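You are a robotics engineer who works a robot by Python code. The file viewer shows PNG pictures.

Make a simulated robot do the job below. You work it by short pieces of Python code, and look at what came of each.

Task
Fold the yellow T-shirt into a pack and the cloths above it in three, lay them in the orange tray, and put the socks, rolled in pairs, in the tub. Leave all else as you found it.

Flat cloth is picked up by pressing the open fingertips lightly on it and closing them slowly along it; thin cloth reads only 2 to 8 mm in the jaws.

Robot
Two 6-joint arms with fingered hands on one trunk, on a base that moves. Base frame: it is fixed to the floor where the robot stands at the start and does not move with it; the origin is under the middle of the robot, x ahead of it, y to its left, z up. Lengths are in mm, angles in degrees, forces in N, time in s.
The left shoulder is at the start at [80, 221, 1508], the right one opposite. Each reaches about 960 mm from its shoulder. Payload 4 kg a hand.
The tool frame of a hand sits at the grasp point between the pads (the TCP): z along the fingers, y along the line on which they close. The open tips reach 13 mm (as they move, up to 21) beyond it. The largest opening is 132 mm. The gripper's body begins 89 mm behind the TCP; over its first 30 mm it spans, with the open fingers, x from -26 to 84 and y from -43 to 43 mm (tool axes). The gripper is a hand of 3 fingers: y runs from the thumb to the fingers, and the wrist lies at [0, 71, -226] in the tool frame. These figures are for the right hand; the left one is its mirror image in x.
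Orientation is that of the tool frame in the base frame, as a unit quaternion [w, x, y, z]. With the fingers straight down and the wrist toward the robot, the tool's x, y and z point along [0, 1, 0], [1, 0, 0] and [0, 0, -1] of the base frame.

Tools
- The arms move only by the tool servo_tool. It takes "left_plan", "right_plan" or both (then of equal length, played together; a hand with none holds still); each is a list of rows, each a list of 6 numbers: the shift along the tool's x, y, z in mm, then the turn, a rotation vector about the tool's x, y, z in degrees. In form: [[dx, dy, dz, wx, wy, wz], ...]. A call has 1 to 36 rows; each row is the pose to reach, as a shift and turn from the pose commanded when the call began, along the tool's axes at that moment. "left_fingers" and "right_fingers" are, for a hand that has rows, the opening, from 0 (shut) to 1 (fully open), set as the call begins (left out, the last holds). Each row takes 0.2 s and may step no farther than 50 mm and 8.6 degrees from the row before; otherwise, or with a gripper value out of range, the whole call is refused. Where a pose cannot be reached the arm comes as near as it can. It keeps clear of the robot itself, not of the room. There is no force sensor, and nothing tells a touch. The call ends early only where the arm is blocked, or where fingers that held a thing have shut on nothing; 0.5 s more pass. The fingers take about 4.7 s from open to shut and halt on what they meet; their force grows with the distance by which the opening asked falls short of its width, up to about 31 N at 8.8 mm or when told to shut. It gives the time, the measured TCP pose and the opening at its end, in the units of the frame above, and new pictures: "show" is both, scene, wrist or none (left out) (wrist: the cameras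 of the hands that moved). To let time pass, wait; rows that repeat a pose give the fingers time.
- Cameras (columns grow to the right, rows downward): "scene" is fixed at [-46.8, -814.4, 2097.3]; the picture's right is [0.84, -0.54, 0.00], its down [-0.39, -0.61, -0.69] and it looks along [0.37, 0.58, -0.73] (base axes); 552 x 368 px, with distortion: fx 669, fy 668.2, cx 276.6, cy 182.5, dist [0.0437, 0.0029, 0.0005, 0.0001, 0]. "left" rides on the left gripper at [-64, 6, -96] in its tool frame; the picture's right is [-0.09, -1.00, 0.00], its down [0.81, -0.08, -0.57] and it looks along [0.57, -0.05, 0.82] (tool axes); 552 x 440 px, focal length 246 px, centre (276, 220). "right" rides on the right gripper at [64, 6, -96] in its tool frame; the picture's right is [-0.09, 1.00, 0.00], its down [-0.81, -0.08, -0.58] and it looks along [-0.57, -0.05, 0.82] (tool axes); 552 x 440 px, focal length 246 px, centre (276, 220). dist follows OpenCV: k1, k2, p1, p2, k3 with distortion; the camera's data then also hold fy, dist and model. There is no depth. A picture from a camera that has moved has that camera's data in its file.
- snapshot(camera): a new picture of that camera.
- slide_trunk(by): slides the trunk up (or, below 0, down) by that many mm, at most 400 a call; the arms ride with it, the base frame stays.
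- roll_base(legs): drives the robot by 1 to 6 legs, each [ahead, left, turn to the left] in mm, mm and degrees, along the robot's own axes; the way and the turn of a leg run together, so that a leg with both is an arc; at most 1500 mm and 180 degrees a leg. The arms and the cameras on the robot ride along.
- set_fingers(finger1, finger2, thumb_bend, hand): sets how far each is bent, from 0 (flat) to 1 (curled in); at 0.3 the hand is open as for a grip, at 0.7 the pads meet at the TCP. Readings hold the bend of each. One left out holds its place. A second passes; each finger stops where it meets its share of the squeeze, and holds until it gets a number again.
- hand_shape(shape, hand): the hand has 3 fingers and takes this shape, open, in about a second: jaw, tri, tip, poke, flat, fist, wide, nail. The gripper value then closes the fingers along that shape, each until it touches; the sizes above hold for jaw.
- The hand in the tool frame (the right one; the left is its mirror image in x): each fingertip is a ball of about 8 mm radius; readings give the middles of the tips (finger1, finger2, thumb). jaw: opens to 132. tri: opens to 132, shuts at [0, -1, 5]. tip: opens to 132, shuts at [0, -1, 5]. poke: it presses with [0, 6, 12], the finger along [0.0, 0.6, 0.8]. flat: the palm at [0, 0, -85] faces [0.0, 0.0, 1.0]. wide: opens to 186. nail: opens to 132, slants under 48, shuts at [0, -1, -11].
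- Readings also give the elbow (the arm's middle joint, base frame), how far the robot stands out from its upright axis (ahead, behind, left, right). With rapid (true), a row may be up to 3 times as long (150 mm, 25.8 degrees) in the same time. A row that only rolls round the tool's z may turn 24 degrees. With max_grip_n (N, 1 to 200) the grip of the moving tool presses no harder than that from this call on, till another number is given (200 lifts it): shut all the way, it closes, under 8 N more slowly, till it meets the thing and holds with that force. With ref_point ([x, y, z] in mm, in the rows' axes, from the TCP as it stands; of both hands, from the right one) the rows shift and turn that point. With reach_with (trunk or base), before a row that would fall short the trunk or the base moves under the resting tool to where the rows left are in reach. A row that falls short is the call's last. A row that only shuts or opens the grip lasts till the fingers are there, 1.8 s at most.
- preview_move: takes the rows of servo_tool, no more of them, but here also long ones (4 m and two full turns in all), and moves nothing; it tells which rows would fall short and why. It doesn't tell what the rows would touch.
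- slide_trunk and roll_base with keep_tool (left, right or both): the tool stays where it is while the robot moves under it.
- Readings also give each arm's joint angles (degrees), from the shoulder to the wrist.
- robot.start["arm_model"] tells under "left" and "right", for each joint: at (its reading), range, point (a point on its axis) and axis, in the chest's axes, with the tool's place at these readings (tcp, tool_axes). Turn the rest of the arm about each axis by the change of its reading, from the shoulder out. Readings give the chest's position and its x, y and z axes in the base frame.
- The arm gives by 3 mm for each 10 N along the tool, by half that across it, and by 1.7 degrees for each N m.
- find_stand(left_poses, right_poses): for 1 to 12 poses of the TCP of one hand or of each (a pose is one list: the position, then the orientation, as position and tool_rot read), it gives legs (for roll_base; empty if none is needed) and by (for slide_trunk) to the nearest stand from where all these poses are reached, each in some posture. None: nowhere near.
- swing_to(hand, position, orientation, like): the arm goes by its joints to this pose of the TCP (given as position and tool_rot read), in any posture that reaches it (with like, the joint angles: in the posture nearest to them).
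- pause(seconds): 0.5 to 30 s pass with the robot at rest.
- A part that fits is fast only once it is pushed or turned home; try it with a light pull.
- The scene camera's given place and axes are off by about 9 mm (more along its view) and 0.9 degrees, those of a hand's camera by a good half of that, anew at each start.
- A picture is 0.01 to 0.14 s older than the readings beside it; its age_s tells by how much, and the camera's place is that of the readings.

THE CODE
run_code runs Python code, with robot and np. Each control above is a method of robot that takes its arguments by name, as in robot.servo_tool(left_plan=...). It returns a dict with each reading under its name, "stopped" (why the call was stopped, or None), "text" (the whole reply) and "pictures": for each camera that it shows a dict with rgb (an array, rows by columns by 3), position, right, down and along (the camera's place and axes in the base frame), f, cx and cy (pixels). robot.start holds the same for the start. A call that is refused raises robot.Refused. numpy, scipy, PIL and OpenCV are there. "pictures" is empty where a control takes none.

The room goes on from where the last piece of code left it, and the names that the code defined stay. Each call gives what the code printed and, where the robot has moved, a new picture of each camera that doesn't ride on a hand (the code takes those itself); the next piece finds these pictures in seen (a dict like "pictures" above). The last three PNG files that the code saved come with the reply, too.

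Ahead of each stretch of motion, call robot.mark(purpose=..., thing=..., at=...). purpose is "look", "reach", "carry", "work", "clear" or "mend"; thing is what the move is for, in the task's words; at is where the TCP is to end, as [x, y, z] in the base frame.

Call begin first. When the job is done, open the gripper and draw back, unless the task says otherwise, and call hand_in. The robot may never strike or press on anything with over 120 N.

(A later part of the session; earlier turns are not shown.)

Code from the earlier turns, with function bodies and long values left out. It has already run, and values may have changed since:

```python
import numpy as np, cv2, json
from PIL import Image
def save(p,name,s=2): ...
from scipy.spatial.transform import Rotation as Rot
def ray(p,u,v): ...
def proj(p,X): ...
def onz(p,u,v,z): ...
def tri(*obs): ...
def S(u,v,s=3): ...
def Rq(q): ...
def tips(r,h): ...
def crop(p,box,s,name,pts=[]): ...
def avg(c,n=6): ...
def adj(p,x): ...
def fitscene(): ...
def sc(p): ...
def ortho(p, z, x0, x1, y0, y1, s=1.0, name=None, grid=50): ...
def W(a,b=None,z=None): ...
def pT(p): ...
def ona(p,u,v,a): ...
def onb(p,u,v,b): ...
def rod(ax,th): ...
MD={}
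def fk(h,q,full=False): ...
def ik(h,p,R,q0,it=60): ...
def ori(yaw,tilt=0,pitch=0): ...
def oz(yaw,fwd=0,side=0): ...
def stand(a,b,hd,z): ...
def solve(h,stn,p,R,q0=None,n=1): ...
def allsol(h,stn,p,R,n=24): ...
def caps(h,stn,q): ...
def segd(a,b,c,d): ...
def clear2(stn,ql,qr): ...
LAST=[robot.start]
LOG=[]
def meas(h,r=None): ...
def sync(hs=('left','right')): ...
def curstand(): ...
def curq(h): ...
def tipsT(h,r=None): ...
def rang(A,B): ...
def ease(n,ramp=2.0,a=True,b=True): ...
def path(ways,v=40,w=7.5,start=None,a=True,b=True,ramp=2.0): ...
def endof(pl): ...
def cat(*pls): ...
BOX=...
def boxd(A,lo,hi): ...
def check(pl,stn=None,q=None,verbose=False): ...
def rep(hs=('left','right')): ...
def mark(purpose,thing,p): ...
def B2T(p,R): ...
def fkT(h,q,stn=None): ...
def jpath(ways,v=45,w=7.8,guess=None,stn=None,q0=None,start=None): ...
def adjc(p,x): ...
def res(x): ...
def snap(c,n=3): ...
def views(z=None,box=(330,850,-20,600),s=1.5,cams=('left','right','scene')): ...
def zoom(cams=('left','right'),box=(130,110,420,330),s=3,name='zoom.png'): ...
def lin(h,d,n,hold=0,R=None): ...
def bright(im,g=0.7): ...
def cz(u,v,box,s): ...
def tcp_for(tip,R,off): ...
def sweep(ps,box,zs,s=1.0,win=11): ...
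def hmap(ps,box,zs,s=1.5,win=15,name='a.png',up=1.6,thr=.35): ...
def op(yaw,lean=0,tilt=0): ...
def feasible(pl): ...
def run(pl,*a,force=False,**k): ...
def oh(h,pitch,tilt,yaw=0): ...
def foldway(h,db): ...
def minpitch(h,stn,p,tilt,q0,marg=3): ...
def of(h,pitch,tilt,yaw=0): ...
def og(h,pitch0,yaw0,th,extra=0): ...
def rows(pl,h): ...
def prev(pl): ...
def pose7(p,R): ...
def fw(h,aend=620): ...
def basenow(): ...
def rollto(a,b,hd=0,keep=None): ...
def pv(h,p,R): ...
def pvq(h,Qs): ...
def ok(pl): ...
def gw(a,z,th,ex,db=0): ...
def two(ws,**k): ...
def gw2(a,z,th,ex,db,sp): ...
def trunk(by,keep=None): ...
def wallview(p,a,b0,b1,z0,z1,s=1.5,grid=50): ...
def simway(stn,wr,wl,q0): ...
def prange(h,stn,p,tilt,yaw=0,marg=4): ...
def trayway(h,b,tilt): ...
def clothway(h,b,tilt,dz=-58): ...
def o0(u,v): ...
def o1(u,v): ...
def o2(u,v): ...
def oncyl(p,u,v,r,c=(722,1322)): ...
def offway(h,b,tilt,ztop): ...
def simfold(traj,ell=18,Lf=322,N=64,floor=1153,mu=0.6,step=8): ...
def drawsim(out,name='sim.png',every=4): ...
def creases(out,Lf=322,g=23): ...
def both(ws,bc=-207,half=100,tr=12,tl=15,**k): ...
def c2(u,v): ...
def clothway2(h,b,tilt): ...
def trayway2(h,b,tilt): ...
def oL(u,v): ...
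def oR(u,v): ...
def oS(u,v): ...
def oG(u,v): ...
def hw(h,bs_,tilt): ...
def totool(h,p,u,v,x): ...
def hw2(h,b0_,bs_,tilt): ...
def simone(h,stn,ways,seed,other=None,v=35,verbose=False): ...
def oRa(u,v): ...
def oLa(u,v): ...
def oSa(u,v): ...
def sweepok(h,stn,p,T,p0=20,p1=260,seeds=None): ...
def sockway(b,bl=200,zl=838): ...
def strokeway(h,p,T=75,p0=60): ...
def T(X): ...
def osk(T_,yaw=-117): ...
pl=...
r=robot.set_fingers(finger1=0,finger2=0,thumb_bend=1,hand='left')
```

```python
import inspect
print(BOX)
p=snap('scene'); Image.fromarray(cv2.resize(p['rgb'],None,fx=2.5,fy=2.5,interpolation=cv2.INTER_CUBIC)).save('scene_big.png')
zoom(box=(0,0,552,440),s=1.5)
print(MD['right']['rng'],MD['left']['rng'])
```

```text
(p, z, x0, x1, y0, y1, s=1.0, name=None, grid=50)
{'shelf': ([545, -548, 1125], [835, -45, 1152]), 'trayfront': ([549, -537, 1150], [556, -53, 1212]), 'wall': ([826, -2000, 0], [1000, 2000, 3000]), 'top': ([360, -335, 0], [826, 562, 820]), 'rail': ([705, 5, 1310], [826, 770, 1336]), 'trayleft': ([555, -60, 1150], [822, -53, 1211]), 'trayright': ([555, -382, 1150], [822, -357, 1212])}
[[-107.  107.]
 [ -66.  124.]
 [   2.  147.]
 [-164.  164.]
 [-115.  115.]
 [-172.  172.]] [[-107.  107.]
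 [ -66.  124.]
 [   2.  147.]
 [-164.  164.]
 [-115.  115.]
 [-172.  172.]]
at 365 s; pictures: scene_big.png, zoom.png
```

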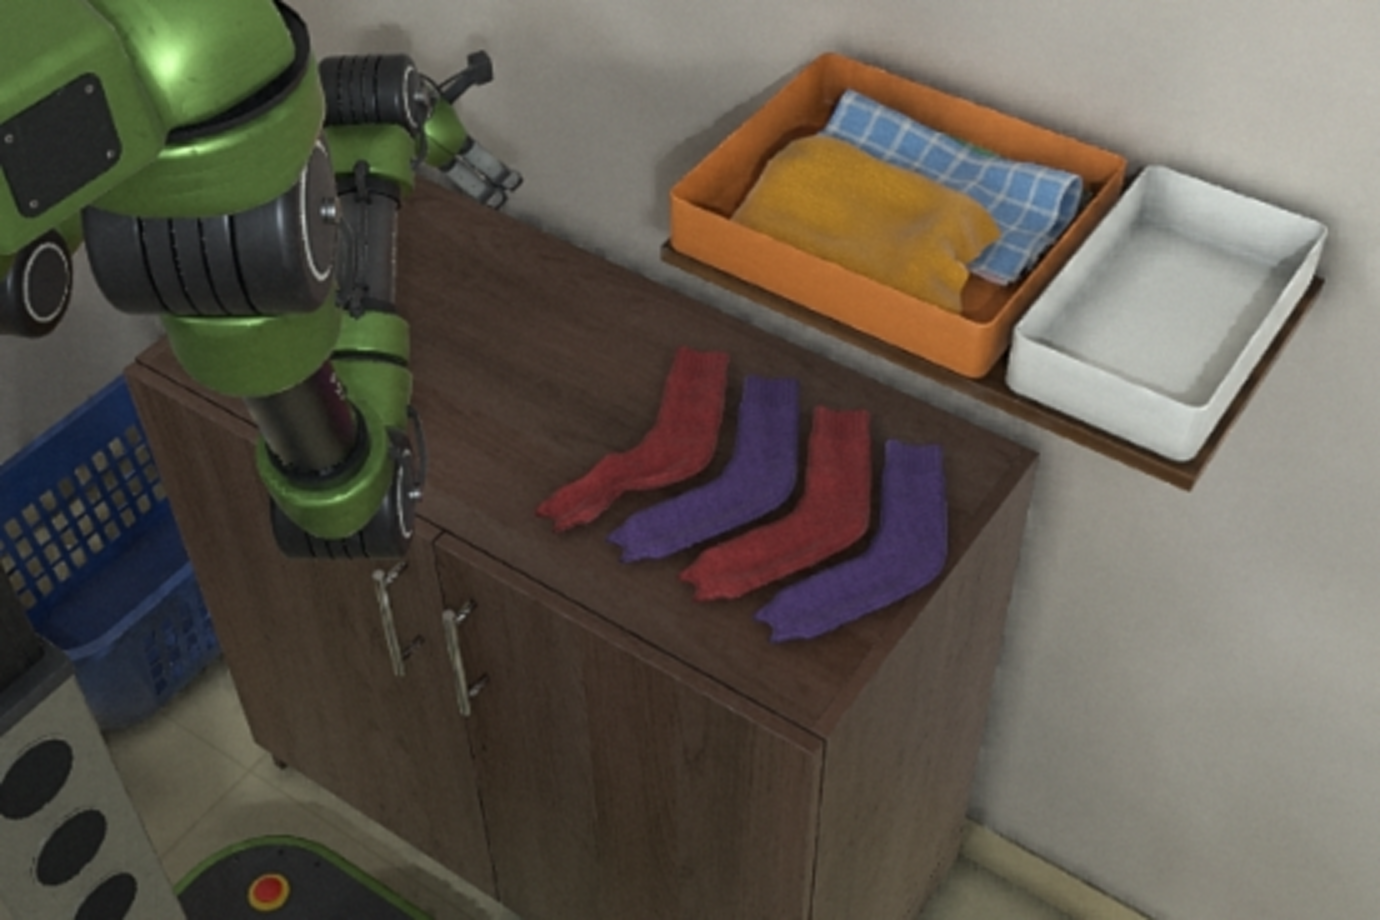

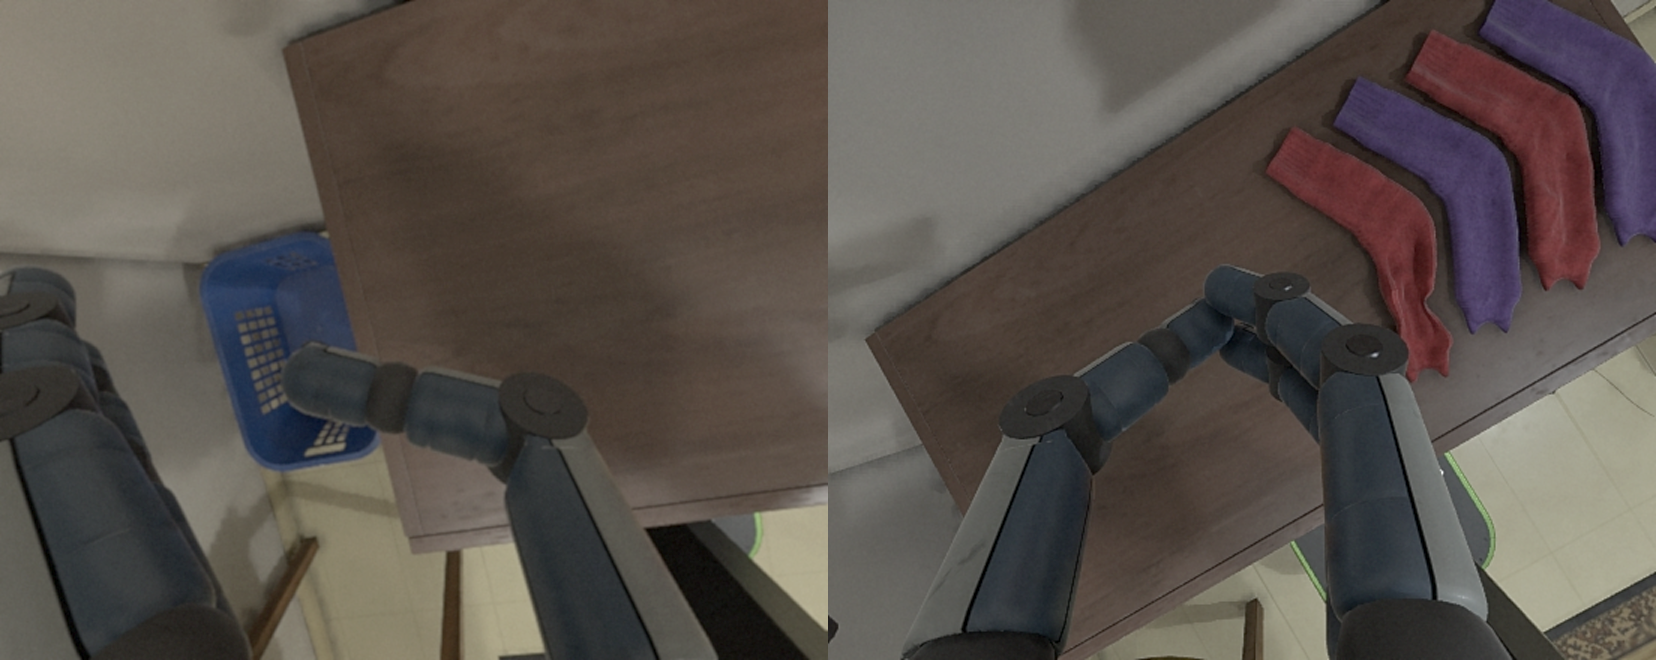

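```python
V={c:snap(c) for c in ('right','scene')}
i1=ortho(V['right'],823,400,800,-330,120,2.0); i2=ortho(V['scene'],823,400,800,-330,120,2.0)
Image.fromarray(bright(np.hstack([i1,i2]))).save('top.png')
m=robot.start['arm_model']['right']; print(m)
for z in (1500,1585):
  for bb in (155,60):
    stn=stand(10.5,bb,0,z)
    for b in (25,-62,-150,-238):
        q,e,ea=solve('right',stn,[490,b,833],oz(-27),[-20,10,70,0,-90,40]); print(z,bb,b,q.round(),round(e),round(ea))
```

```text
{'at': [0.0, 17.27, 0.0, 56.42, 0.08, -113.72, -0.03], 'range': [[-107.0, 107.0], [-66.0, 124.0], [0.0, 0.0], [2.0, 147.0], [-164.0, 164.0], [-115.0, 115.0], [-172.0, 172.0]], 'point': [[75.9, -221.4, 103.9], [76.1, -221.4, 0.3], [109.8, -221.3, -107.1], [224.6, -221.2, -346.2], [319.1, -221.2, -413.1], [542.5, -221.2, -477.9], [497.6, -221.1, -531.6]], 'axis': [[0.0026, 0.0004, -1.0], [0.0, -1.0, -0.0004], [0.0, 0.0, 0.0], [0.0, -1.0, -0.0004], [0.9605, 0.0001, -0.2784], [-0.0004, -1.0, -0.0016], [-0.6413, 0.0015, -0.7673]], 'slides': [False, False, False, False, False, False, False], 'tcp': [472.2, -220.8, -703.6], 'tool_axes': [[0.0, 1.0, 0.002], [1.0, 0.0, 0.002], [0.002, 0.002, -1.0]]}
1500 155 25 [  -7.   16.   65.   23. -114.   37.] 0 0
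1500 155 -62 [   3.   15.   66.   17. -115.   27.] 11 3
1500 155 -150 [  14.   18.   63.    9. -115.   15.] 17 4
1500 155 -238 [  24.   23.   54.    2. -115.    4.] 9 2
1500 60 25 [ -18.   20.   59.   29. -107.   47.] 0 0
1500 60 -62 [  -8.   16.   65.   24. -113.   38.] 0 0
1500 60 -150 [   3.   15.   66.   17. -115.   27.] 10 3
1500 60 -238 [  13.   17.   63.   10. -115.   16.] 17 4
1585 155 25 [ -7.  25.  36.  21. -95.  29.] 0 0
1585 155 -62 [  3.  24.  37.  15. -98.  21.] 0 0
1585 155 -150 [ 14.  28.  29.   8. -97.  11.] 0 0
1585 155 -238 [ 24.  33.  22.   2. -95.   3.] 14 0
1585 60 25 [-18.  35.  17.  27. -83.  34.] 0 0
1585 60 -62 [ -8.  25.  35.  22. -94.  30.] 0 0
1585 60 -150 [  3.  24.  37.  16. -98.  21.] 0 0
1585 60 -238 [ 13.  28.  30.   9. -97.  12.] 0 0
at 365 s; pictures: top.png
```

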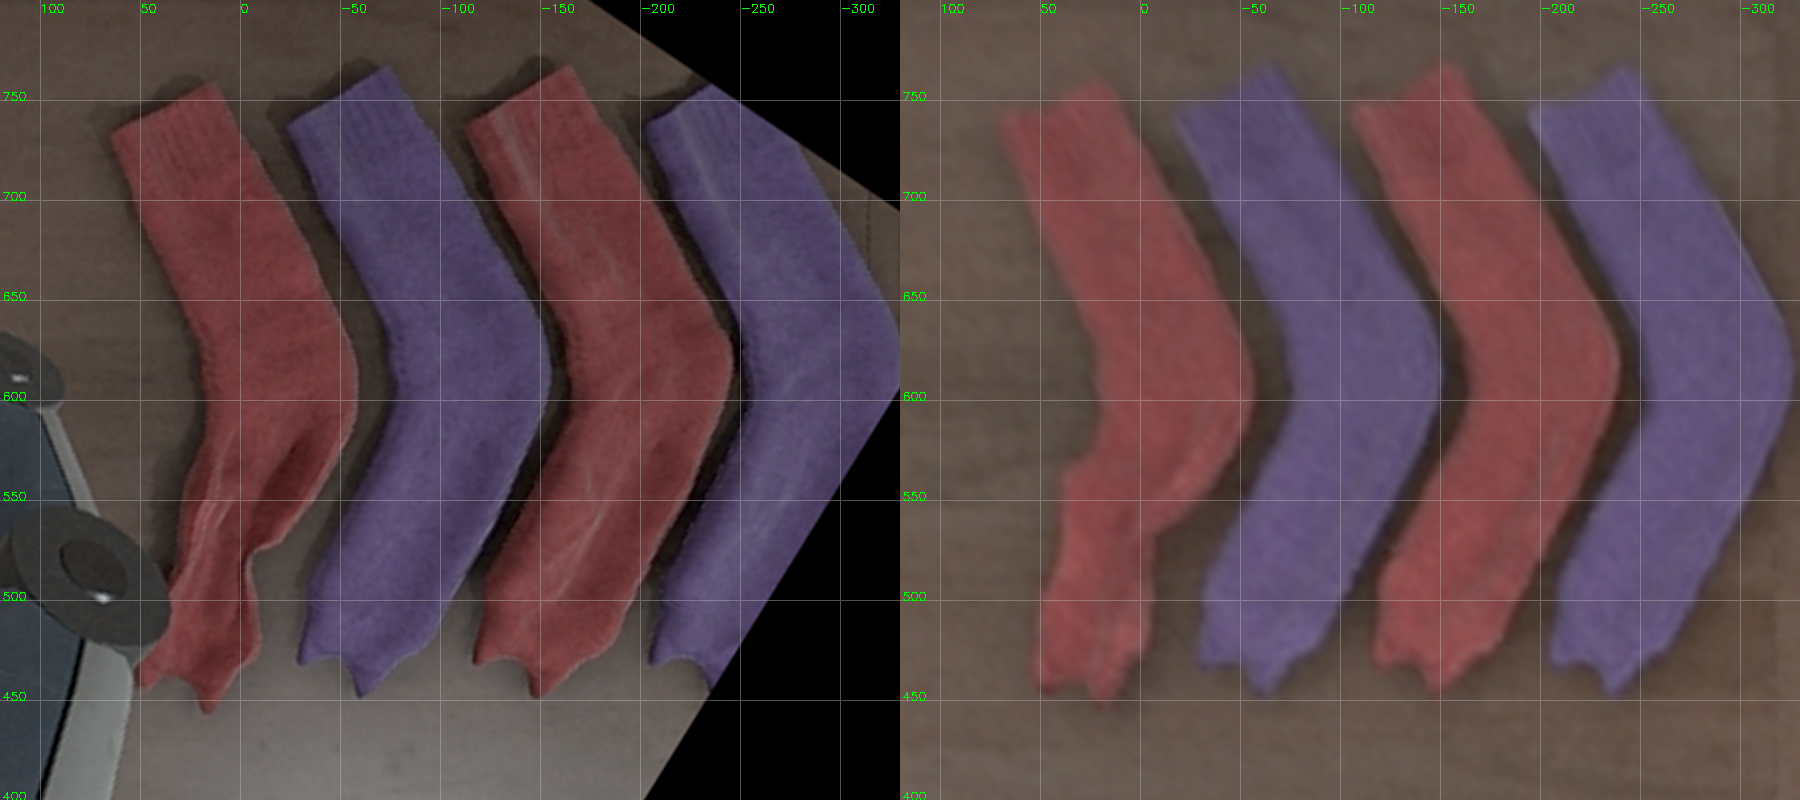

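```python
def osx(yaw,lean=0,tilt=0):
    """y heading yaw; lean>0: fingers point toward +y heading (wrist trails); tilt>0: fingers lean to tool +x (left of heading)"""
    return Rot.from_euler('z',yaw,degrees=True).as_matrix()@oz(0,lean)@Rot.from_euler('y',tilt,degrees=True).as_matrix()
print(osx(-90,30).round(2)); print(osx(-90,0,20).round(2))
for zt in (1540,1580):
  for bb in (155,90):
    stn=stand(10.5,bb,0,zt); print('trunk',zt,'base',bb)
    for (p,yaw,lean) in [([480,40,1120],-115,0),([480,40,1120],-90,0),([600,40,1120],-110,0),([470,340,840],-115,0),([470,340,840],-115,-30),([470,340,840],-115,35),([440,200,840],-90,-40),([440,200,840],-90,40),([480,80,840],-63,-40),([480,80,840],-63,40),([600,280,840],-115,-35),([600,280,840],-115,35),([600,30,840],-63,-35),([501,-242,833],-25,0),([501,-154,833],-25,0),([490,20,833],-15,0)]:
        q,e,ea=solve('right',stn,p,osx(yaw,lean),[-20,10,70,0,-80,-yaw]); print('  ',p,yaw,lean,q.round(),round(e),round(ea))
```

```text
[[ 1.   0.   0. ]
 [ 0.  -0.9 -0.5]
 [ 0.   0.5 -0.9]]
[[ 0.9  0.   0.3]
 [ 0.  -1.   0. ]
 [ 0.3  0.  -0.9]]
trunk 1540 base 155
   [480, 40, 1120] -115 0 [  -7.    5.  122.   34. -101.  136.] 0 0
   [480, 40, 1120] -90 0 [  -5.    9.  117.   44. -114.  118.] 0 0
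   [600, 40, 1120] -110 0 [ -5.  22.  98.  36. -99. 127.] 0 0
   [470, 340, 840] -115 0 [-44.  22.  49.  23. -36. 145.] 0 0
   [470, 340, 840] -115 -30 [-39.  10.  55.  96. -25.  74.] 0 0
   [470, 340, 840] -115 35 [-49.  52.   2.   2. -49. 163.] 68 0
   [440, 200, 840] -90 -40 [-11.   7.  53.  87. -76.  61.] 0 0
   [440, 200, 840] -90 40 [-45.  26.  42.   0. -68. 135.] 0 0
   [480, 80, 840] -63 -40 [   4.   28.   26.   61. -108.   46.] 36 2
   [480, 80, 840] -63 40 [-33.   9.  67.   0. -76.  96.] 0 0
   [600, 280, 840] -115 -35 [-22.  33.  14. 115. -45.  43.] 6 1
   [600, 280, 840] -115 35 [-37.  41.  30.   2. -66. 152.] 117 1
   [600, 30, 840] -63 -35 [   7.   43.    9.   51. -106.   40.] 100 5
   [501, -242, 833] -25 0 [  23.   31.   33.    1. -104.    2.] 0 0
   [501, -154, 833] -25 0 [  14.   23.   46.    8. -109.   11.] 0 0
   [490, 20, 833] -15 0 [  -8.   20.   52.   16. -109.   23.] 0 0
trunk 1540 base 90
   [480, 40, 1120] -115 0 [-16.   7. 120.  29. -97. 143.] 0 0
   [480, 40, 1120] -90 0 [ -14.   10.  115.   41. -108.  124.] 0 0
   [600, 40, 1120] -110 0 [-12.  23.  96.  33. -94. 132.] 0 0
   [470, 340, 840] -115 0 [-49.  38.  22.  26. -23. 143.] 0 0
   [470, 340, 840] -115 -30 [-45.  19.  42. 113. -20.  59.] 0 0
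   [470, 340, 840] -115 35 [-52.  54.   2.   1. -51. 167.] 108 0
   [440, 200, 840] -90 -40 [-21.  10.  48.  92. -67.  60.] 0 0
   [440, 200, 840] -90 40 [-50.  38.  22.   0. -60. 140.] 13 0
   [480, 80, 840] -63 -40 [  -4.   28.   25.   67. -102.   48.] 35 1
   [480, 80, 840] -63 40 [-40.  16.  58.   0. -74. 103.] 0 0
   [600, 280, 840] -115 -35 [-29.  31.  22. 119. -36.  45.] 26 4
   [600, 280, 840] -115 35 [-41.  42.  30.   2. -67. 156.] 150 1
   [600, 30, 840] -63 -35 [   1.   43.    8.   56. -101.   43.] 97 4
   [501, -242, 833] -25 0 [  16.   25.   44.    6. -109.    8.] 0 0
   [501, -154, 833] -25 0 [   6.   21.   51.   13. -109.   19.] 0 0
   [490, 20, 833] -15 0 [ -16.   23.   47.   20. -105.   30.] 0 0
trunk 1580 base 155
   [480, 40, 1120] -115 0 [ -7.   2. 118.  33. -95. 132.] 0 0
   [480, 40, 1120] -90 0 [  -5.    6.  113.   43. -109.  113.] 0 0
   [600, 40, 1120] -110 0 [ -5.  20.  94.  36. -94. 124.] 0 0
   [470, 340, 840] -115 0 [-44.  29.  30.  33. -25. 133.] 0 0
   [470, 340, 840] -115 -30 [-39.  16.  38. 118. -28.  50.] 0 0
   [470, 340, 840] -115 35 [-49.  50.   2.   2. -47. 163.] 93 0
   [440, 200, 840] -90 -40 [-11.  15.  32.  90. -75.  48.] 0 0
   [440, 200, 840] -90 40 [-45.  29.  31.   0. -60. 135.] 12 0
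   [480, 80, 840] -63 -40 [   4.   28.   22.   59. -107.   42.] 66 3
   [480, 80, 840] -63 40 [-33.  12.  56.   0. -68.  96.] 0 0
   [600, 280, 840] -115 -35 [-22.  34.   7. 123. -46.  34.] 35 4
   [600, 280, 840] -115 35 [-37.  38.  30.   2. -63. 151.] 140 1
   [600, 30, 840] -63 -35 [   7.   43.    4.   49. -104.   36.] 131 7
   [501, -242, 833] -25 0 [ 23.  34.  22.   1. -96.   1.] 19 0
   [501, -154, 833] -25 0 [ 14.  32.  23.   7. -95.   9.] 0 0
   [490, 20, 833] -15 0 [ -8.  26.  35.  15. -98.  20.] 0 0
trunk 1580 base 90
   [480, 40, 1120] -115 0 [-16.   4. 116.  29. -91. 139.] 0 0
   [480, 40, 1120] -90 0 [ -14.    8.  111.   40. -103.  119.] 0 0
   [600, 40, 1120] -110 0 [-12.  21.  92.  33. -89. 129.] 0 0
   [470, 340, 840] -115 0 [-49.  42.  10.  23. -13. 147.] 29 5
   [470, 340, 840] -115 -30 [-45.  27.  20. 141. -27.  29.] 11 2
   [470, 340, 840] -115 35 [-52.  52.   2.   1. -49. 167.] 131 0
   [440, 200, 840] -90 -40 [-21.  22.  19.  99. -69.  42.] 0 0
   [440, 200, 840] -90 40 [-50.  45.   2.   0. -47. 140.] 40 0
   [480, 80, 840] -63 -40 [  -4.   28.   22.   65. -101.   45.] 65 2
   [480, 80, 840] -63 40 [-40.  20.  43.   0. -64. 103.] 0 0
   [600, 280, 840] -115 -35 [-29.  29.  22. 126. -35.  37.] 56 8
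   [600, 280, 840] -115 35 [-41.  40.  30.   2. -65. 156.] 172 1
   [600, 30, 840] -63 -35 [  1.  44.   3.  54. -99.  39.] 128 6
   [501, -242, 833] -25 0 [ 16.  36.  16.   5. -92.   7.] 1 0
   [501, -154, 833] -25 0 [  6.  27.  32.  12. -98.  16.] 0 0
   [490, 20, 833] -15 0 [-16.  31.  26.  19. -92.  25.] 0 0
at 365 s; pictures: none, as the robot has not moved
```

```python
tests=[([460,300,840],-110,0),([460,300,845],-110,-30),([450,240,845],-110,35),([440,170,845],-90,-35),([440,130,845],-90,35),([470,70,845],-65,-30),([470,30,845],-65,35),([501,-154,833],-25,0),([501,-66,833],-25,0),([495,20,833],-15,0),([470,20,1140],-112,0)]
for zt in (1440,1470,1500,1520,1540):
    stn=stand(10.5,155,0,zt); o=[]
    for (p,yaw,lean) in tests:
        q,e,ea=solve('right',stn,p,osx(yaw,lean),[-20,10,70,0,-80,-yaw]); o.append('%d/%d/%d'%(e,q[2],q[4]))
    print(zt,o)
def pickway(p,yaw):
    p=np.array(p,float); d=np.array([np.cos(np.radians(yaw)),np.sin(np.radians(yaw)),0])
    return [(p-25*d+[0,0,70],osx(yaw,22)),(p-5*d+[0,0,18],osx(yaw,4)),(p,osx(yaw,0))]
for zt in (1525,1540):
    stn=stand(10.5,155,0,zt)
    for p,yaw in (([495,20,833],-15),([501,-154,833],-25)):
        w=pickway(p,yaw); simone('right',stn,w,[0,20,60,10,-90,20])
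```

```text
1440 ['0/81/-59', '0/86/-39', '0/62/-83', '0/86/-80', '0/85/-92', '0/69/-113', '0/96/-97', '65/73/-115', '57/76/-115', '53/76/-115', '23/131/-115']
1470 ['0/75/-54', '0/80/-37', '0/55/-77', '0/79/-79', '0/80/-87', '0/62/-110', '0/90/-92', '39/66/-115', '33/70/-115', '30/69/-115', '7/130/-115']
1500 ['0/69/-49', '0/73/-35', '0/46/-71', '0/72/-78', '0/74/-81', '0/53/-107', '0/85/-86', '13/59/-115', '9/62/-115', '7/62/-115', '0/128/-112']
1520 ['0/64/-46', '0/68/-34', '0/38/-65', '0/67/-77', '0/69/-78', '0/46/-105', '0/81/-83', '0/53/-113', '0/57/-113', '0/56/-112', '0/126/-109']
1540 ['0/59/-42', '0/62/-34', '0/27/-58', '0/61/-76', '0/64/-74', '0/36/-101', '0/76/-79', '0/46/-109', '0/51/-109', '0/50/-108', '0/125/-107']
start [ -15.   -1.   95.    9. -110.   32.] 0
rows 5 {'right': [0.0, 0.0, 0.7, 12.1]} arms 320 {'shelf': (2, 'r', 3, 2), 'trayfront': (27, 'r', 3, 2), 'wall': (213, 'r', 3, 4), 'top': (83, 'r', 4, 4), 'rail': (229, 'r', 3, 2), 'trayleft': (29, 'r', 3, 2), 'trayright': (300, 'r', 3, 3)}
   q {'right': [-8.0, 19.0, 55.0, 16.0, -112.0, 24.0]}
start [  10.   -0.   95.    5. -112.   16.] 0
rows 5 {'right': [5.2, 1.3, 0.0, 13.1]} arms 322 {'shelf': (-22, 'r', 3, 2), 'trayfront': (3, 'r', 3, 2), 'wall': (206, 'r', 3, 4), 'top': (83, 'r', 4, 4), 'rail': (257, 'r', 3, 1), 'trayleft': (42, 'r', 3, 1), 'trayright': (126, 'r', 3, 3)}
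   q {'right': [14.0, 22.0, 52.0, 8.0, -113.0, 12.0]}
start [ -15.   -0.   92.    9. -107.   32.] 0
rows 5 {'right': [0.0, 0.0, 3.4, 12.9]} arms 321 {'shelf': (2, 'r', 3, 2), 'trayfront': (26, 'r', 3, 2), 'wall': (213, 'r', 3, 4), 'top': (83, 'r', 4, 4), 'rail': (229, 'r', 3, 2), 'trayleft': (28, 'r', 3, 2), 'trayright': (300, 'r', 3, 3)}
   q {'right': [-8.0, 21.0, 50.0, 15.0, -108.0, 23.0]}
start [  10.   -0.   92.    5. -109.   15.] 0
rows 5 {'right': [0.0, 0.0, 1.5, 14.0]} arms 322 {'shelf': (-22, 'r', 3, 2), 'trayfront': (3, 'r', 3, 2), 'wall': (206, 'r', 3, 4), 'top': (83, 'r', 4, 4), 'rail': (257, 'r', 3, 1), 'trayleft': (42, 'r', 3, 1), 'trayright': (126, 'r', 3, 3)}
   q {'right': [14.0, 23.0, 46.0, 8.0, -109.0, 11.0]}
at 365 s; pictures: none, as the robot has not moved
```

```python
def hd(yaw): return np.array([np.cos(np.radians(yaw)),np.sin(np.radians(yaw)),0])
def tipz(p,R,gap):
    o=np.array([[12,gap/2+8,5.],[-12,gap/2+8,5.],[0,-gap/2-8.5,4.]]); return (np.array(p,float)+o@R.T)
print(tipz([490,20,833],osx(-15,0,0),36).round(1)); print(tipz([490,20,833],osx(-15,2.5,6),36).round(1))
def pickway(p,yaw,tl=6,ln=2.5):
    p=np.array(p,float); d=hd(yaw)
    return [(p-35*d+[0,0,60],osx(yaw,24,14)),(p-12*d+[0,0,22],osx(yaw,12,10)),(p-2*d+[0,0,10],osx(yaw,ln+1,tl)),(p,osx(yaw,ln,tl))]
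for zt in (1525,1540):
    stn=stand(10.5,155,0,zt)
    for p,yaw in (([493,20,833],-15),([498,-153,833],-25),([498,-66,833],-25)):
        w=pickway(p,yaw); simone('right',stn,w,[0,20,60,10,-90,20],v=12)
for r in LOG[-12:]: print(r['time'],r['right_finger_gap'],r['right_fingertips'])
```

```text
[[518.2  24.9 828. ]
 [512.    1.7 828. ]
 [464.4  26.9 829. ]]
[[518.5  25.3 830.4]
 [512.4   2.2 827.9]
 [464.7  27.2 827.9]]
start [  -8.   -7.   98.   17. -103.   18.] 0
rows 8 {'right': [0.0, 0.0, 3.2, 10.4]} arms 322 {'shelf': (9, 'r', 3, 5), 'trayfront': (36, 'r', 3, 5), 'wall': (232, 'r', 3, 7), 'top': (82, 'r', 4, 7), 'rail': (238, 'r', 3, 5), 'trayleft': (37, 'r', 3, 5), 'trayright': (278, 'r', 3, 4)}
   q {'right': [-6.0, 15.0, 62.0, 18.0, -110.0, 20.0]}
start [  18.   -4.   96.   13. -107.    1.] 0
rows 8 {'right': [0.0, 0.0, 1.0, 10.8]} arms 322 {'shelf': (-2, 'r', 3, 5), 'trayfront': (23, 'r', 3, 5), 'wall': (227, 'r', 3, 7), 'top': (82, 'r', 4, 7), 'rail': (287, 'r', 3, 5), 'trayleft': (86, 'r', 3, 5), 'trayright': (114, 'r', 3, 5)}
   q {'right': [16.0, 18.0, 58.0, 11.0, -112.0, 7.0]}
start [   4.   -7.   99.   16. -103.   16.] 0
rows 8 {'right': [0.0, 0.0, 2.5, 10.3]} arms 322 {'shelf': (-4, 'r', 3, 5), 'trayfront': (21, 'r', 3, 5), 'wall': (231, 'r', 3, 7), 'top': (82, 'r', 4, 7), 'rail': (250, 'r', 3, 5), 'trayleft': (27, 'r', 3, 5), 'trayright': (192, 'r', 3, 5)}
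   q {'right': [6.0, 15.0, 62.0, 17.0, -111.0, 18.0]}
start [  -8.   -6.   96.   17. -100.   17.] 0
rows 8 {'right': [0.0, 0.0, 6.0, 10.8]} arms 322 {'shelf': (9, 'r', 3, 5), 'trayfront': (36, 'r', 3, 5), 'wall': (232, 'r', 3, 7), 'top': (82, 'r', 4, 7), 'rail': (237, 'r', 3, 5), 'trayleft': (37, 'r', 3, 5), 'trayright': (278, 'r', 3, 4)}
   q {'right': [-6.0, 16.0, 57.0, 18.0, -107.0, 19.0]}
start [  18.   -4.   93.   13. -105.    1.] 0
rows 8 {'right': [0.0, 0.0, 3.9, 11.3]} arms 322 {'shelf': (-2, 'r', 3, 5), 'trayfront': (23, 'r', 3, 5), 'wall': (227, 'r', 3, 7), 'top': (82, 'r', 4, 7), 'rail': (287, 'r', 3, 5), 'trayleft': (86, 'r', 3, 5), 'trayright': (114, 'r', 3, 5)}
   q {'right': [16.0, 19.0, 53.0, 10.0, -109.0, 6.0]}
start [   4.   -7.   96.   16. -101.   15.] 0
rows 8 {'right': [0.0, 0.0, 5.2, 10.7]} arms 322 {'shelf': (-4, 'r', 3, 5), 'trayfront': (21, 'r', 3, 5), 'wall': (230, 'r', 3, 7), 'top': (82, 'r', 4, 7), 'rail': (250, 'r', 3, 5), 'trayleft': (27, 'r', 3, 5), 'trayright': (192, 'r', 3, 6)}
   q {'right': [6.0, 16.0, 58.0, 17.0, -108.0, 17.0]}
323.8 56.0 [[12.4, 35.9, 4.8], [-11.3, 36.4, 4.4], [-0.6, -37.3, 4.4]]
328.1 12.2 [[12.1, 11.7, 3.8], [-12.3, 11.5, 4.7], [-0.6, -11.2, 1.8]]
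331.2 12.2 [[12.6, 11.4, 4.4], [-12.3, 10.1, 4.7], [-0.6, -11.2, 1.8]]
338.1 12.5 [[12.6, 11.4, 4.4], [-11.6, 11.5, 4.7], [-0.1, -11.1, 1.0]]
341.8 12.5 [[12.6, 11.4, 4.4], [-11.7, 10.2, 4.5], [-0.4, -10.9, 2.3]]
343.0 40.0 [[12.1, 28.2, 4.0], [-11.3, 27.9, 5.3], [0.7, -28.9, 4.4]]
345.3 39.7 [[12.1, 28.2, 4.0], [-11.6, 26.8, 5.6], [0.7, -28.9, 4.4]]
348.3 46.4 [[12.0, 31.1, 4.2], [-13.1, 30.9, 5.3], [0.0, -31.3, 3.7]]
354.0 46.4 [[12.0, 31.1, 4.2], [-13.1, 30.9, 5.3], [0.0, -31.3, 3.7]]
355.4 54.1 [[11.7, 34.7, 5.2], [-12.0, 35.9, 5.0], [-0.3, -36.0, 3.9]]
358.9 0.0 [[11.9, 4.9, 6.1], [-11.8, 22.2, 3.6], [-0.4, 0.7, 3.0]]
362.4 0.0 [[11.9, 4.9, 6.1], [-12.1, 5.8, 6.3], [0.5, -6.2, 4.5]]
at 365 s; pictures: none, as the robot has not moved
```

```python
mark('reach','red sock',[490,21,833])
trunk(30)
w=pickway([490,21,833],-15)
pl=path({'right':[([500,90,990],osx(-60,20,22)),w[0],w[1]]},v=[45,40,25])
check(pl)
if ok(pl):
    run(pl,fr=36/132,max_grip_n=200)
    p=snap('right'); 
    pts=proj(p,tipz([490,21,833],osx(-15,2.5,6),36)-[0,0,5])
    crop(p,(130,90,420,380),4,'c.png',pts)
    ortho(p,824,420,640,-90,110,4,'top.png')
```

```text
chest 1529.4 None
rows 20 {'right': [0.0, 0.0, 7.7, 9.8]} arms 203 {'shelf': (21, 'r', 3, 19), 'trayfront': (43, 'r', 3, 19), 'wall': (216, 'r', 5, 0), 'top': (101, 'r', 4, 19), 'rail': (121, 'r', 6, 0), 'trayleft': (47, 'r', 3, 19), 'trayright': (280, 'r', 3, 19)}
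   q {'right': [-7.0, 5.0, 80.0, 18.0, -107.0, 20.0]}
t 370.7 right [479.   23.8 855.9] err [ 0.6 -0.3  0.9] 0.1 gap 34.9 tips [[12.0, 25.9, 4.5], [-12.1, 26.1, 6.5], [0.0, -27.9, 3.9]] tipz [859.  853.1 846.3]
at 371 s; pictures: scene, c.png, top.png
```

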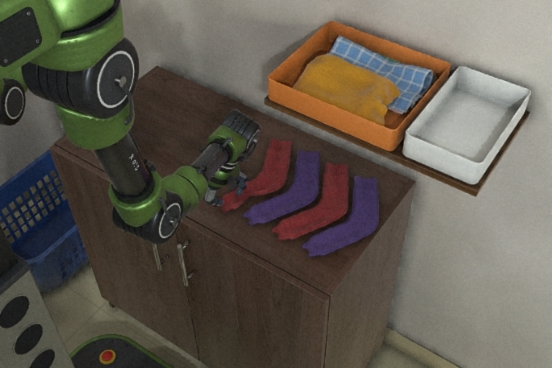

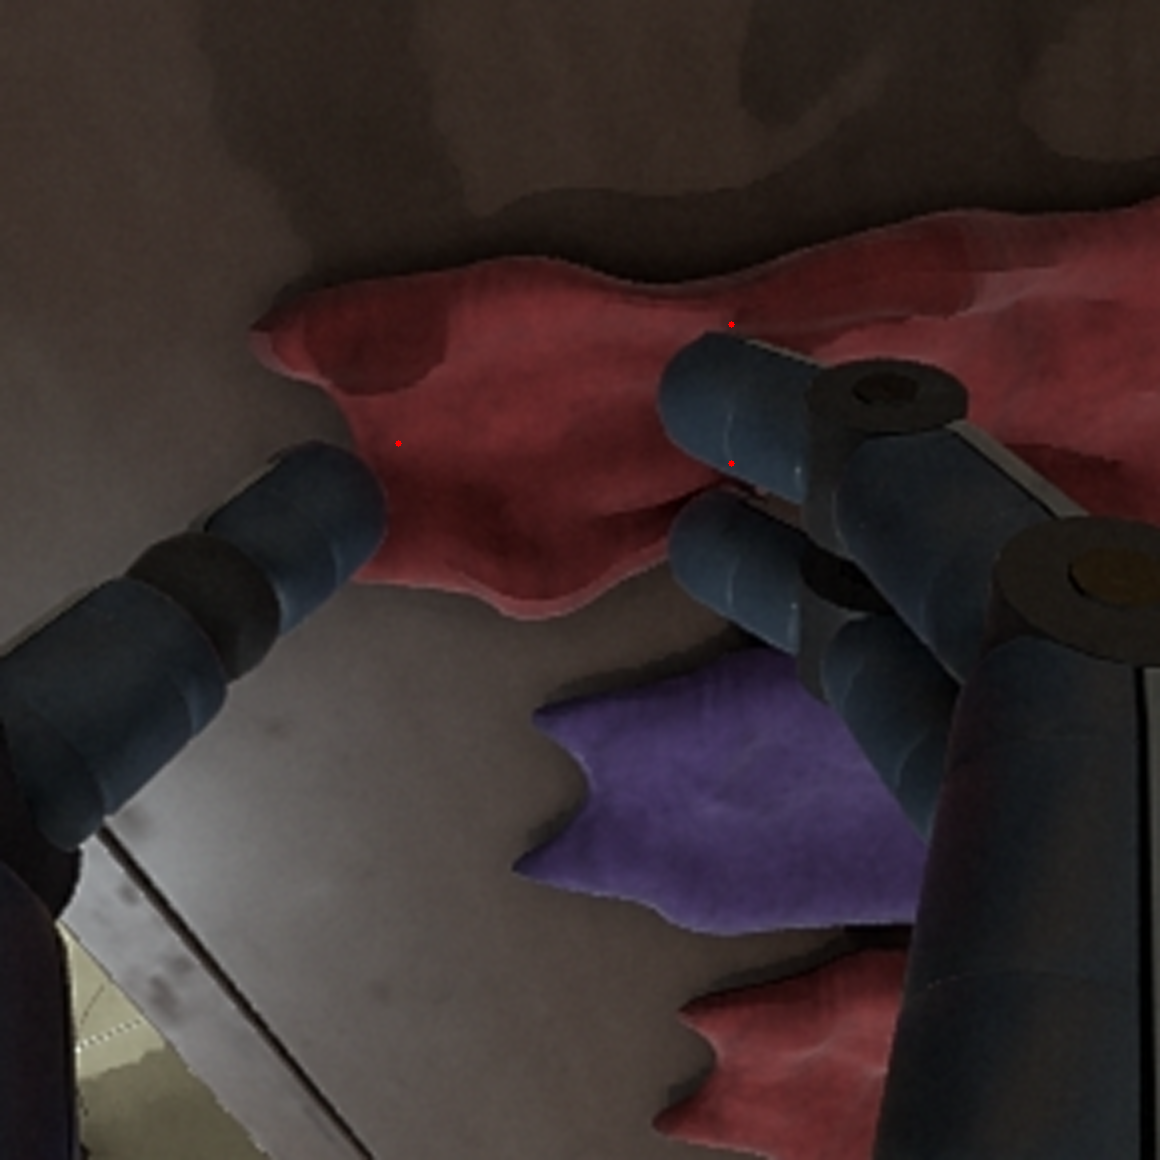

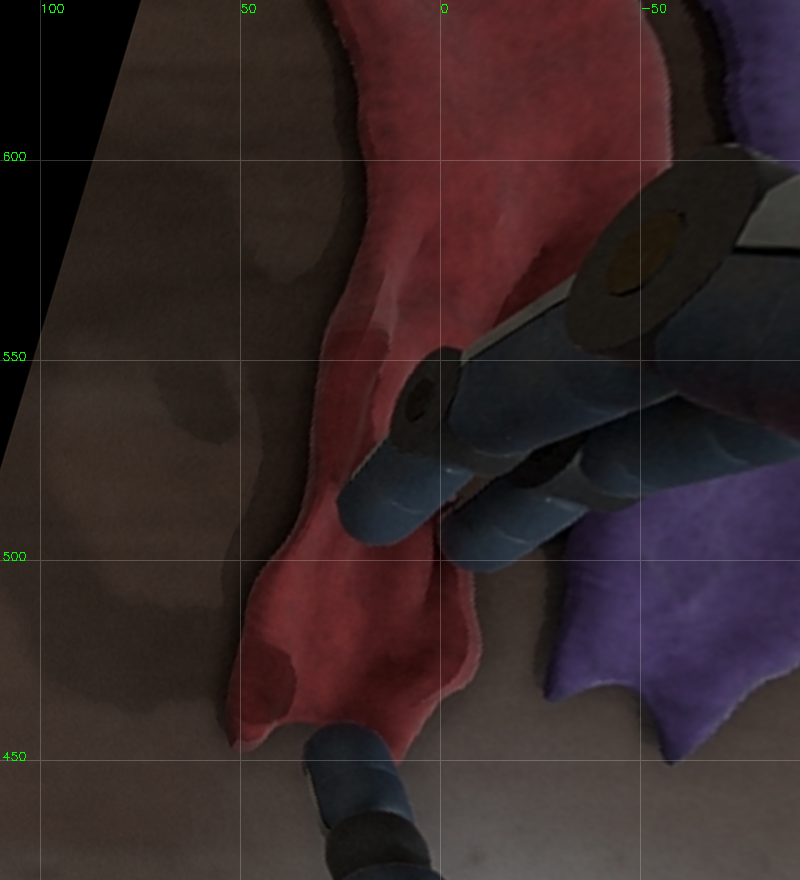

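```python
P=np.array([492,23,832.5]); R=osx(-12,1.5,1)
print(tipz(P,R,35).round(1))
pl=path({'right':[(P-2*hd(-12)+[0,0,9],osx(-12,2.5,3)),(P,R)]},v=[12,6]); check(pl)
if ok(pl):
    run(pl)
    run({'right':lin('right',[0,0,0],1,0)},fr=0,max_grip_n=200)
    zoom(('right',),(150,120,400,350),4,'z1.png')
```

```text
[[519.6  29.5 828.4]
 [514.6   6.  828. ]
 [466.7  28.5 827.8]]
rows 5 {'right': [0.0, 0.0, 3.0, 9.3]} arms 321 {'shelf': (12, 'r', 3, 0), 'trayfront': (37, 'r', 3, 0), 'wall': (221, 'r', 3, 4), 'top': (82, 'r', 4, 4), 'rail': (236, 'r', 3, 1), 'trayleft': (39, 'r', 3, 1), 'trayright': (282, 'r', 3, 0)}
   q {'right': [-9.0, 18.0, 57.0, 15.0, -111.0, 22.0]}
t 372.2 right [492.9  23.3 835.6] err [0.9 0.3 3.1] 0.3 gap 36.5 tips [[12.0, 25.9, 4.5], [-11.9, 26.1, 5.2], [0.0, -27.9, 3.9]] tipz [831.9 830.8 831.1]
t 374.7 right [493.8  23.4 835.5] err [1.8 0.4 3. ] 0.3 gap 0.0 tips [[11.7, 3.2, 5.2], [-11.9, 3.6, 4.5], [0.1, -9.1, 4.3]] tipz [830.6 830.9 830.9]
at 375 s; pictures: scene, z1.png
```

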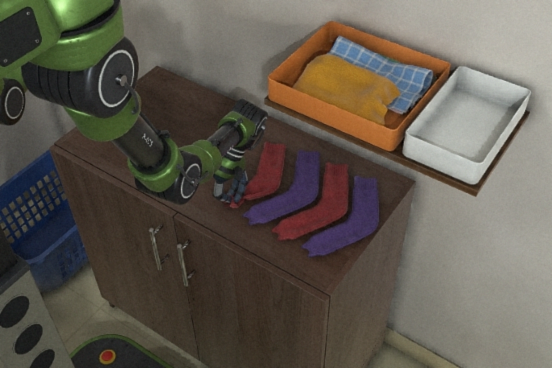

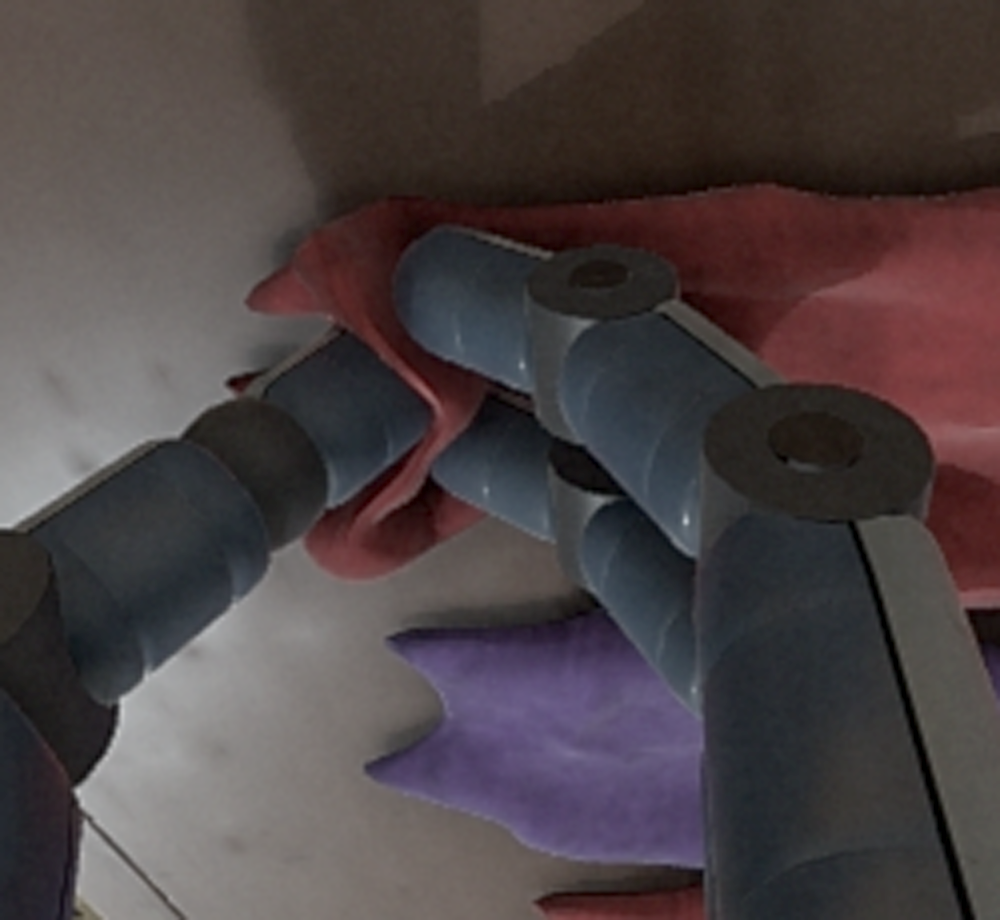

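```python
mark('carry','red sock',[480,335,842])
pl=path({'right':[([484,25,848],osx(-12,9,4)),([468,34,930],osx(-20,22,10)),([470,42,1050],osx(-62,16,14)),([480,45,1140],osx(-110,0,4))]},v=[15,35,40,40]); check(pl)
if ok(pl):
    run(pl)
    import time; time.sleep(0.6)
    V={c:snap(c) for c in('left','right','scene')}
    crop(V['scene'],(130,40,350,260),4,'c.png')
    Image.fromarray(bright(np.hstack([V[c]['rgb'] for c in('left','right')]))).resize((1656,660),Image.LANCZOS).save('hands.png')
```

```text
rows 19 {'right': [0.0, 0.0, 3.1, 12.9]} arms 314 {'shelf': (14, 'r', 3, 1), 'trayfront': (38, 'r', 3, 2), 'wall': (234, 'r', 3, 0), 'top': (85, 'r', 4, 0), 'rail': (164, 'r', 6, 18), 'trayleft': (41, 'r', 3, 1), 'trayright': (298, 'r', 3, 1)}
   q {'right': [-9.0, 6.0, 126.0, 34.0, -105.0, 134.0]}
t 379.1 right [ 480.6   45.  1140.5] err [0.6 0.  0.5] 0.1 gap 0.0 tips [[11.7, 3.2, 5.2], [-11.9, 3.1, 5.1], [0.6, -7.8, 2.8]] tipz [1136.1 1134.6 1137.7]
at 381 s; pictures: scene, c.png, hands.png
```

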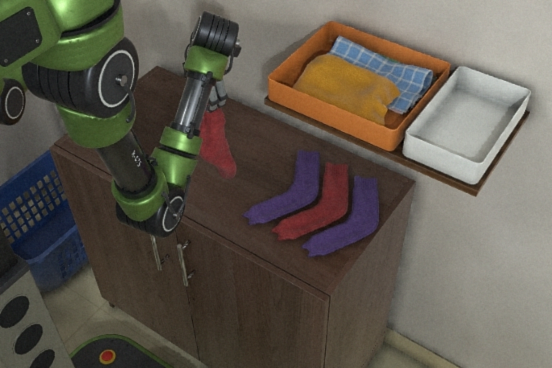

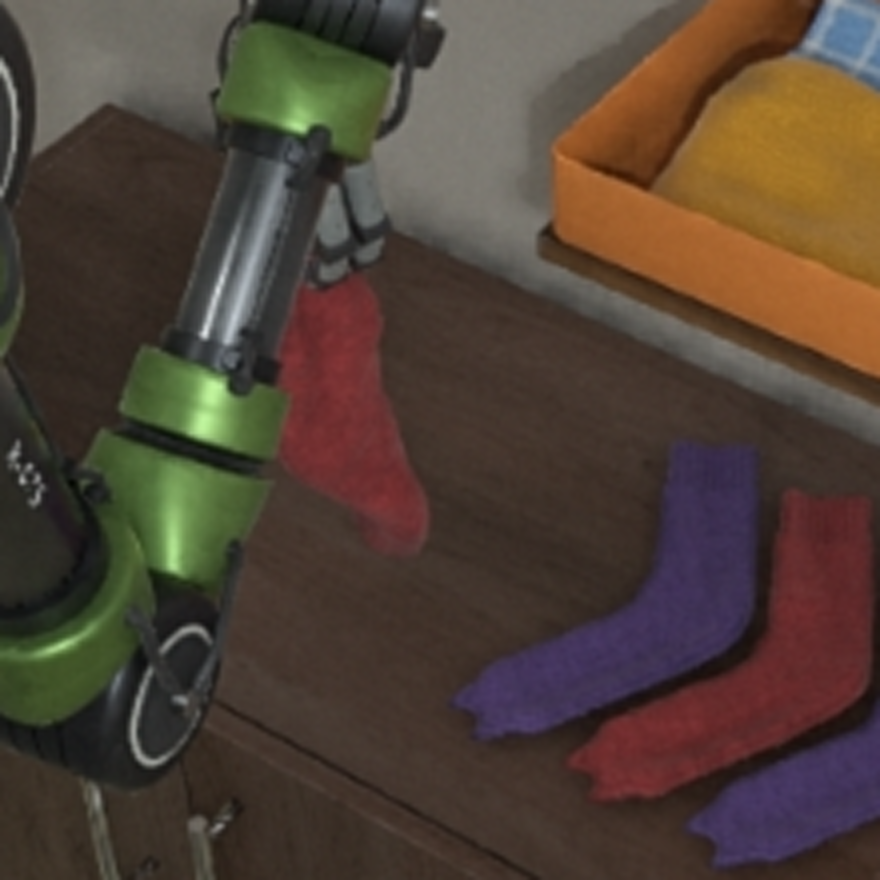

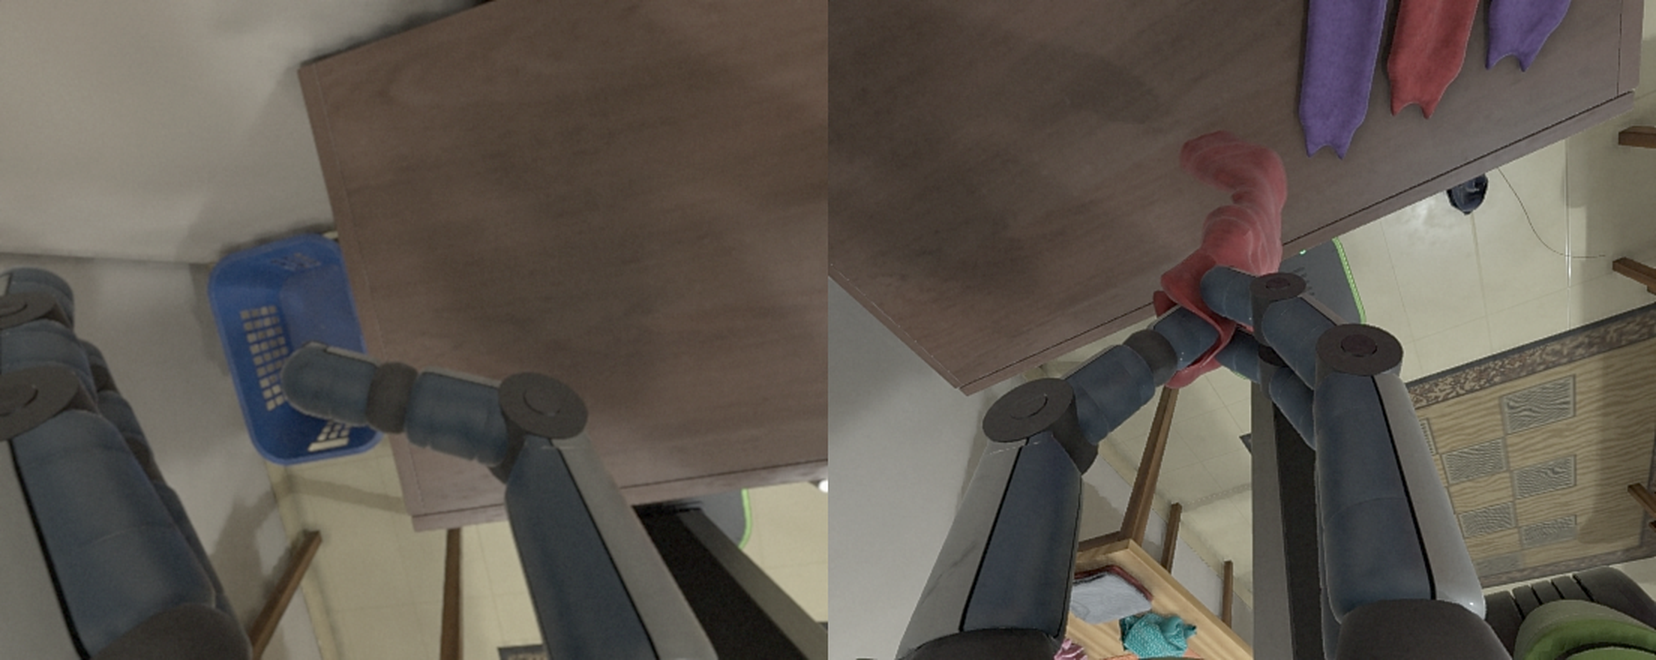

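```python
time.sleep(1.5)
V={c:snap(c,2) for c in('right','scene')}
crop(V['scene'],(170,80,290,200),7,'c.png')
crop(V['right'],(180,40,380,260),4,'c2.png')
```

```text
at 381 s; pictures: c.png, c2.png
```

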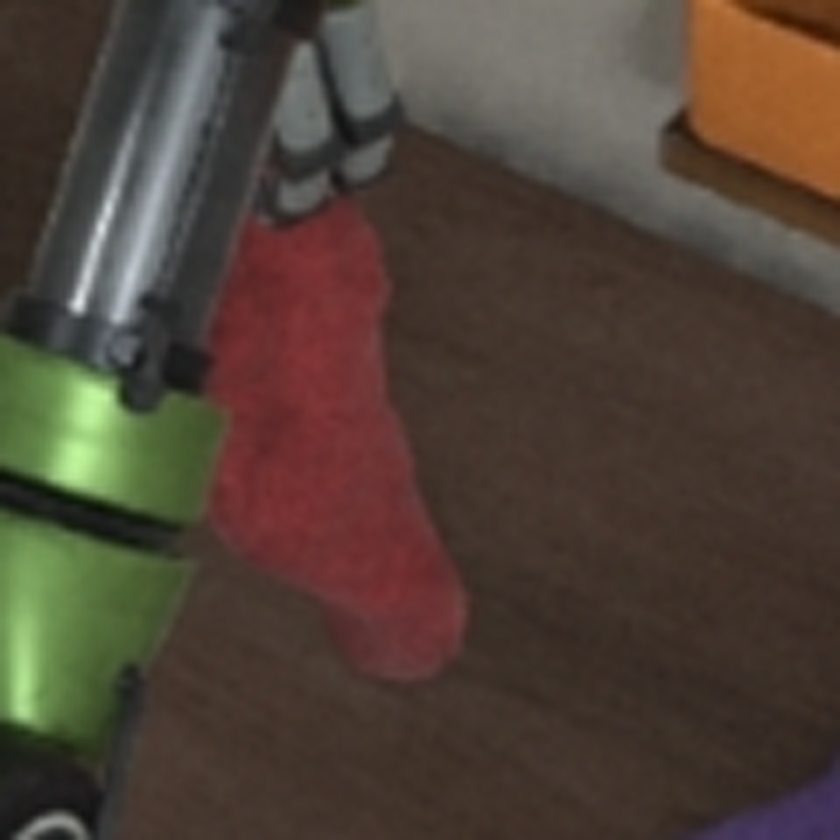

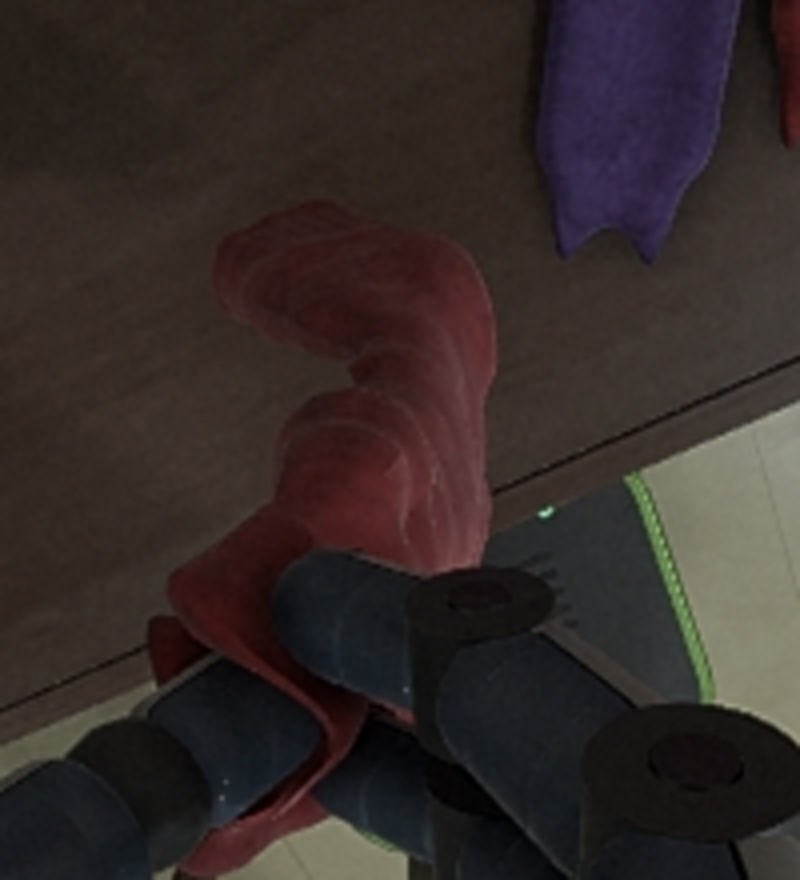

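```python
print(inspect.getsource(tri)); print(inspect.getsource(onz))
bs=(170,80,290,200); br=(180,40,380,260)
for s_,r_ in (((400,680),(310,203)),((335,630),(220,260)),((465,610),(450,240)),((215,520),(490,500))):
    print(tri(V['scene'],cz(*s_,bs,7),V['right'],cz(*r_,br,4)))
```

```text
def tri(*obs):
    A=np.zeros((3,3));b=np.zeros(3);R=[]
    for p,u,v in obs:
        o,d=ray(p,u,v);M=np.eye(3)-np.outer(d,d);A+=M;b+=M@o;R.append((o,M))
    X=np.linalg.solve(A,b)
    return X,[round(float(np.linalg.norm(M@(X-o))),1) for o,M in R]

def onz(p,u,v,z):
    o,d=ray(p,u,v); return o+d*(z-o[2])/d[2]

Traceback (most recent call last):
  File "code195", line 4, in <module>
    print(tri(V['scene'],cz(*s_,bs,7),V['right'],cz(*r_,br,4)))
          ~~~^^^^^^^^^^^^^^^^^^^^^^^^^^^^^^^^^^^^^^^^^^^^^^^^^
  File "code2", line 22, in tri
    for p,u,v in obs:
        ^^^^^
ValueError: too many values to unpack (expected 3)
at 381 s; pictures: none, as the robot has not moved
```

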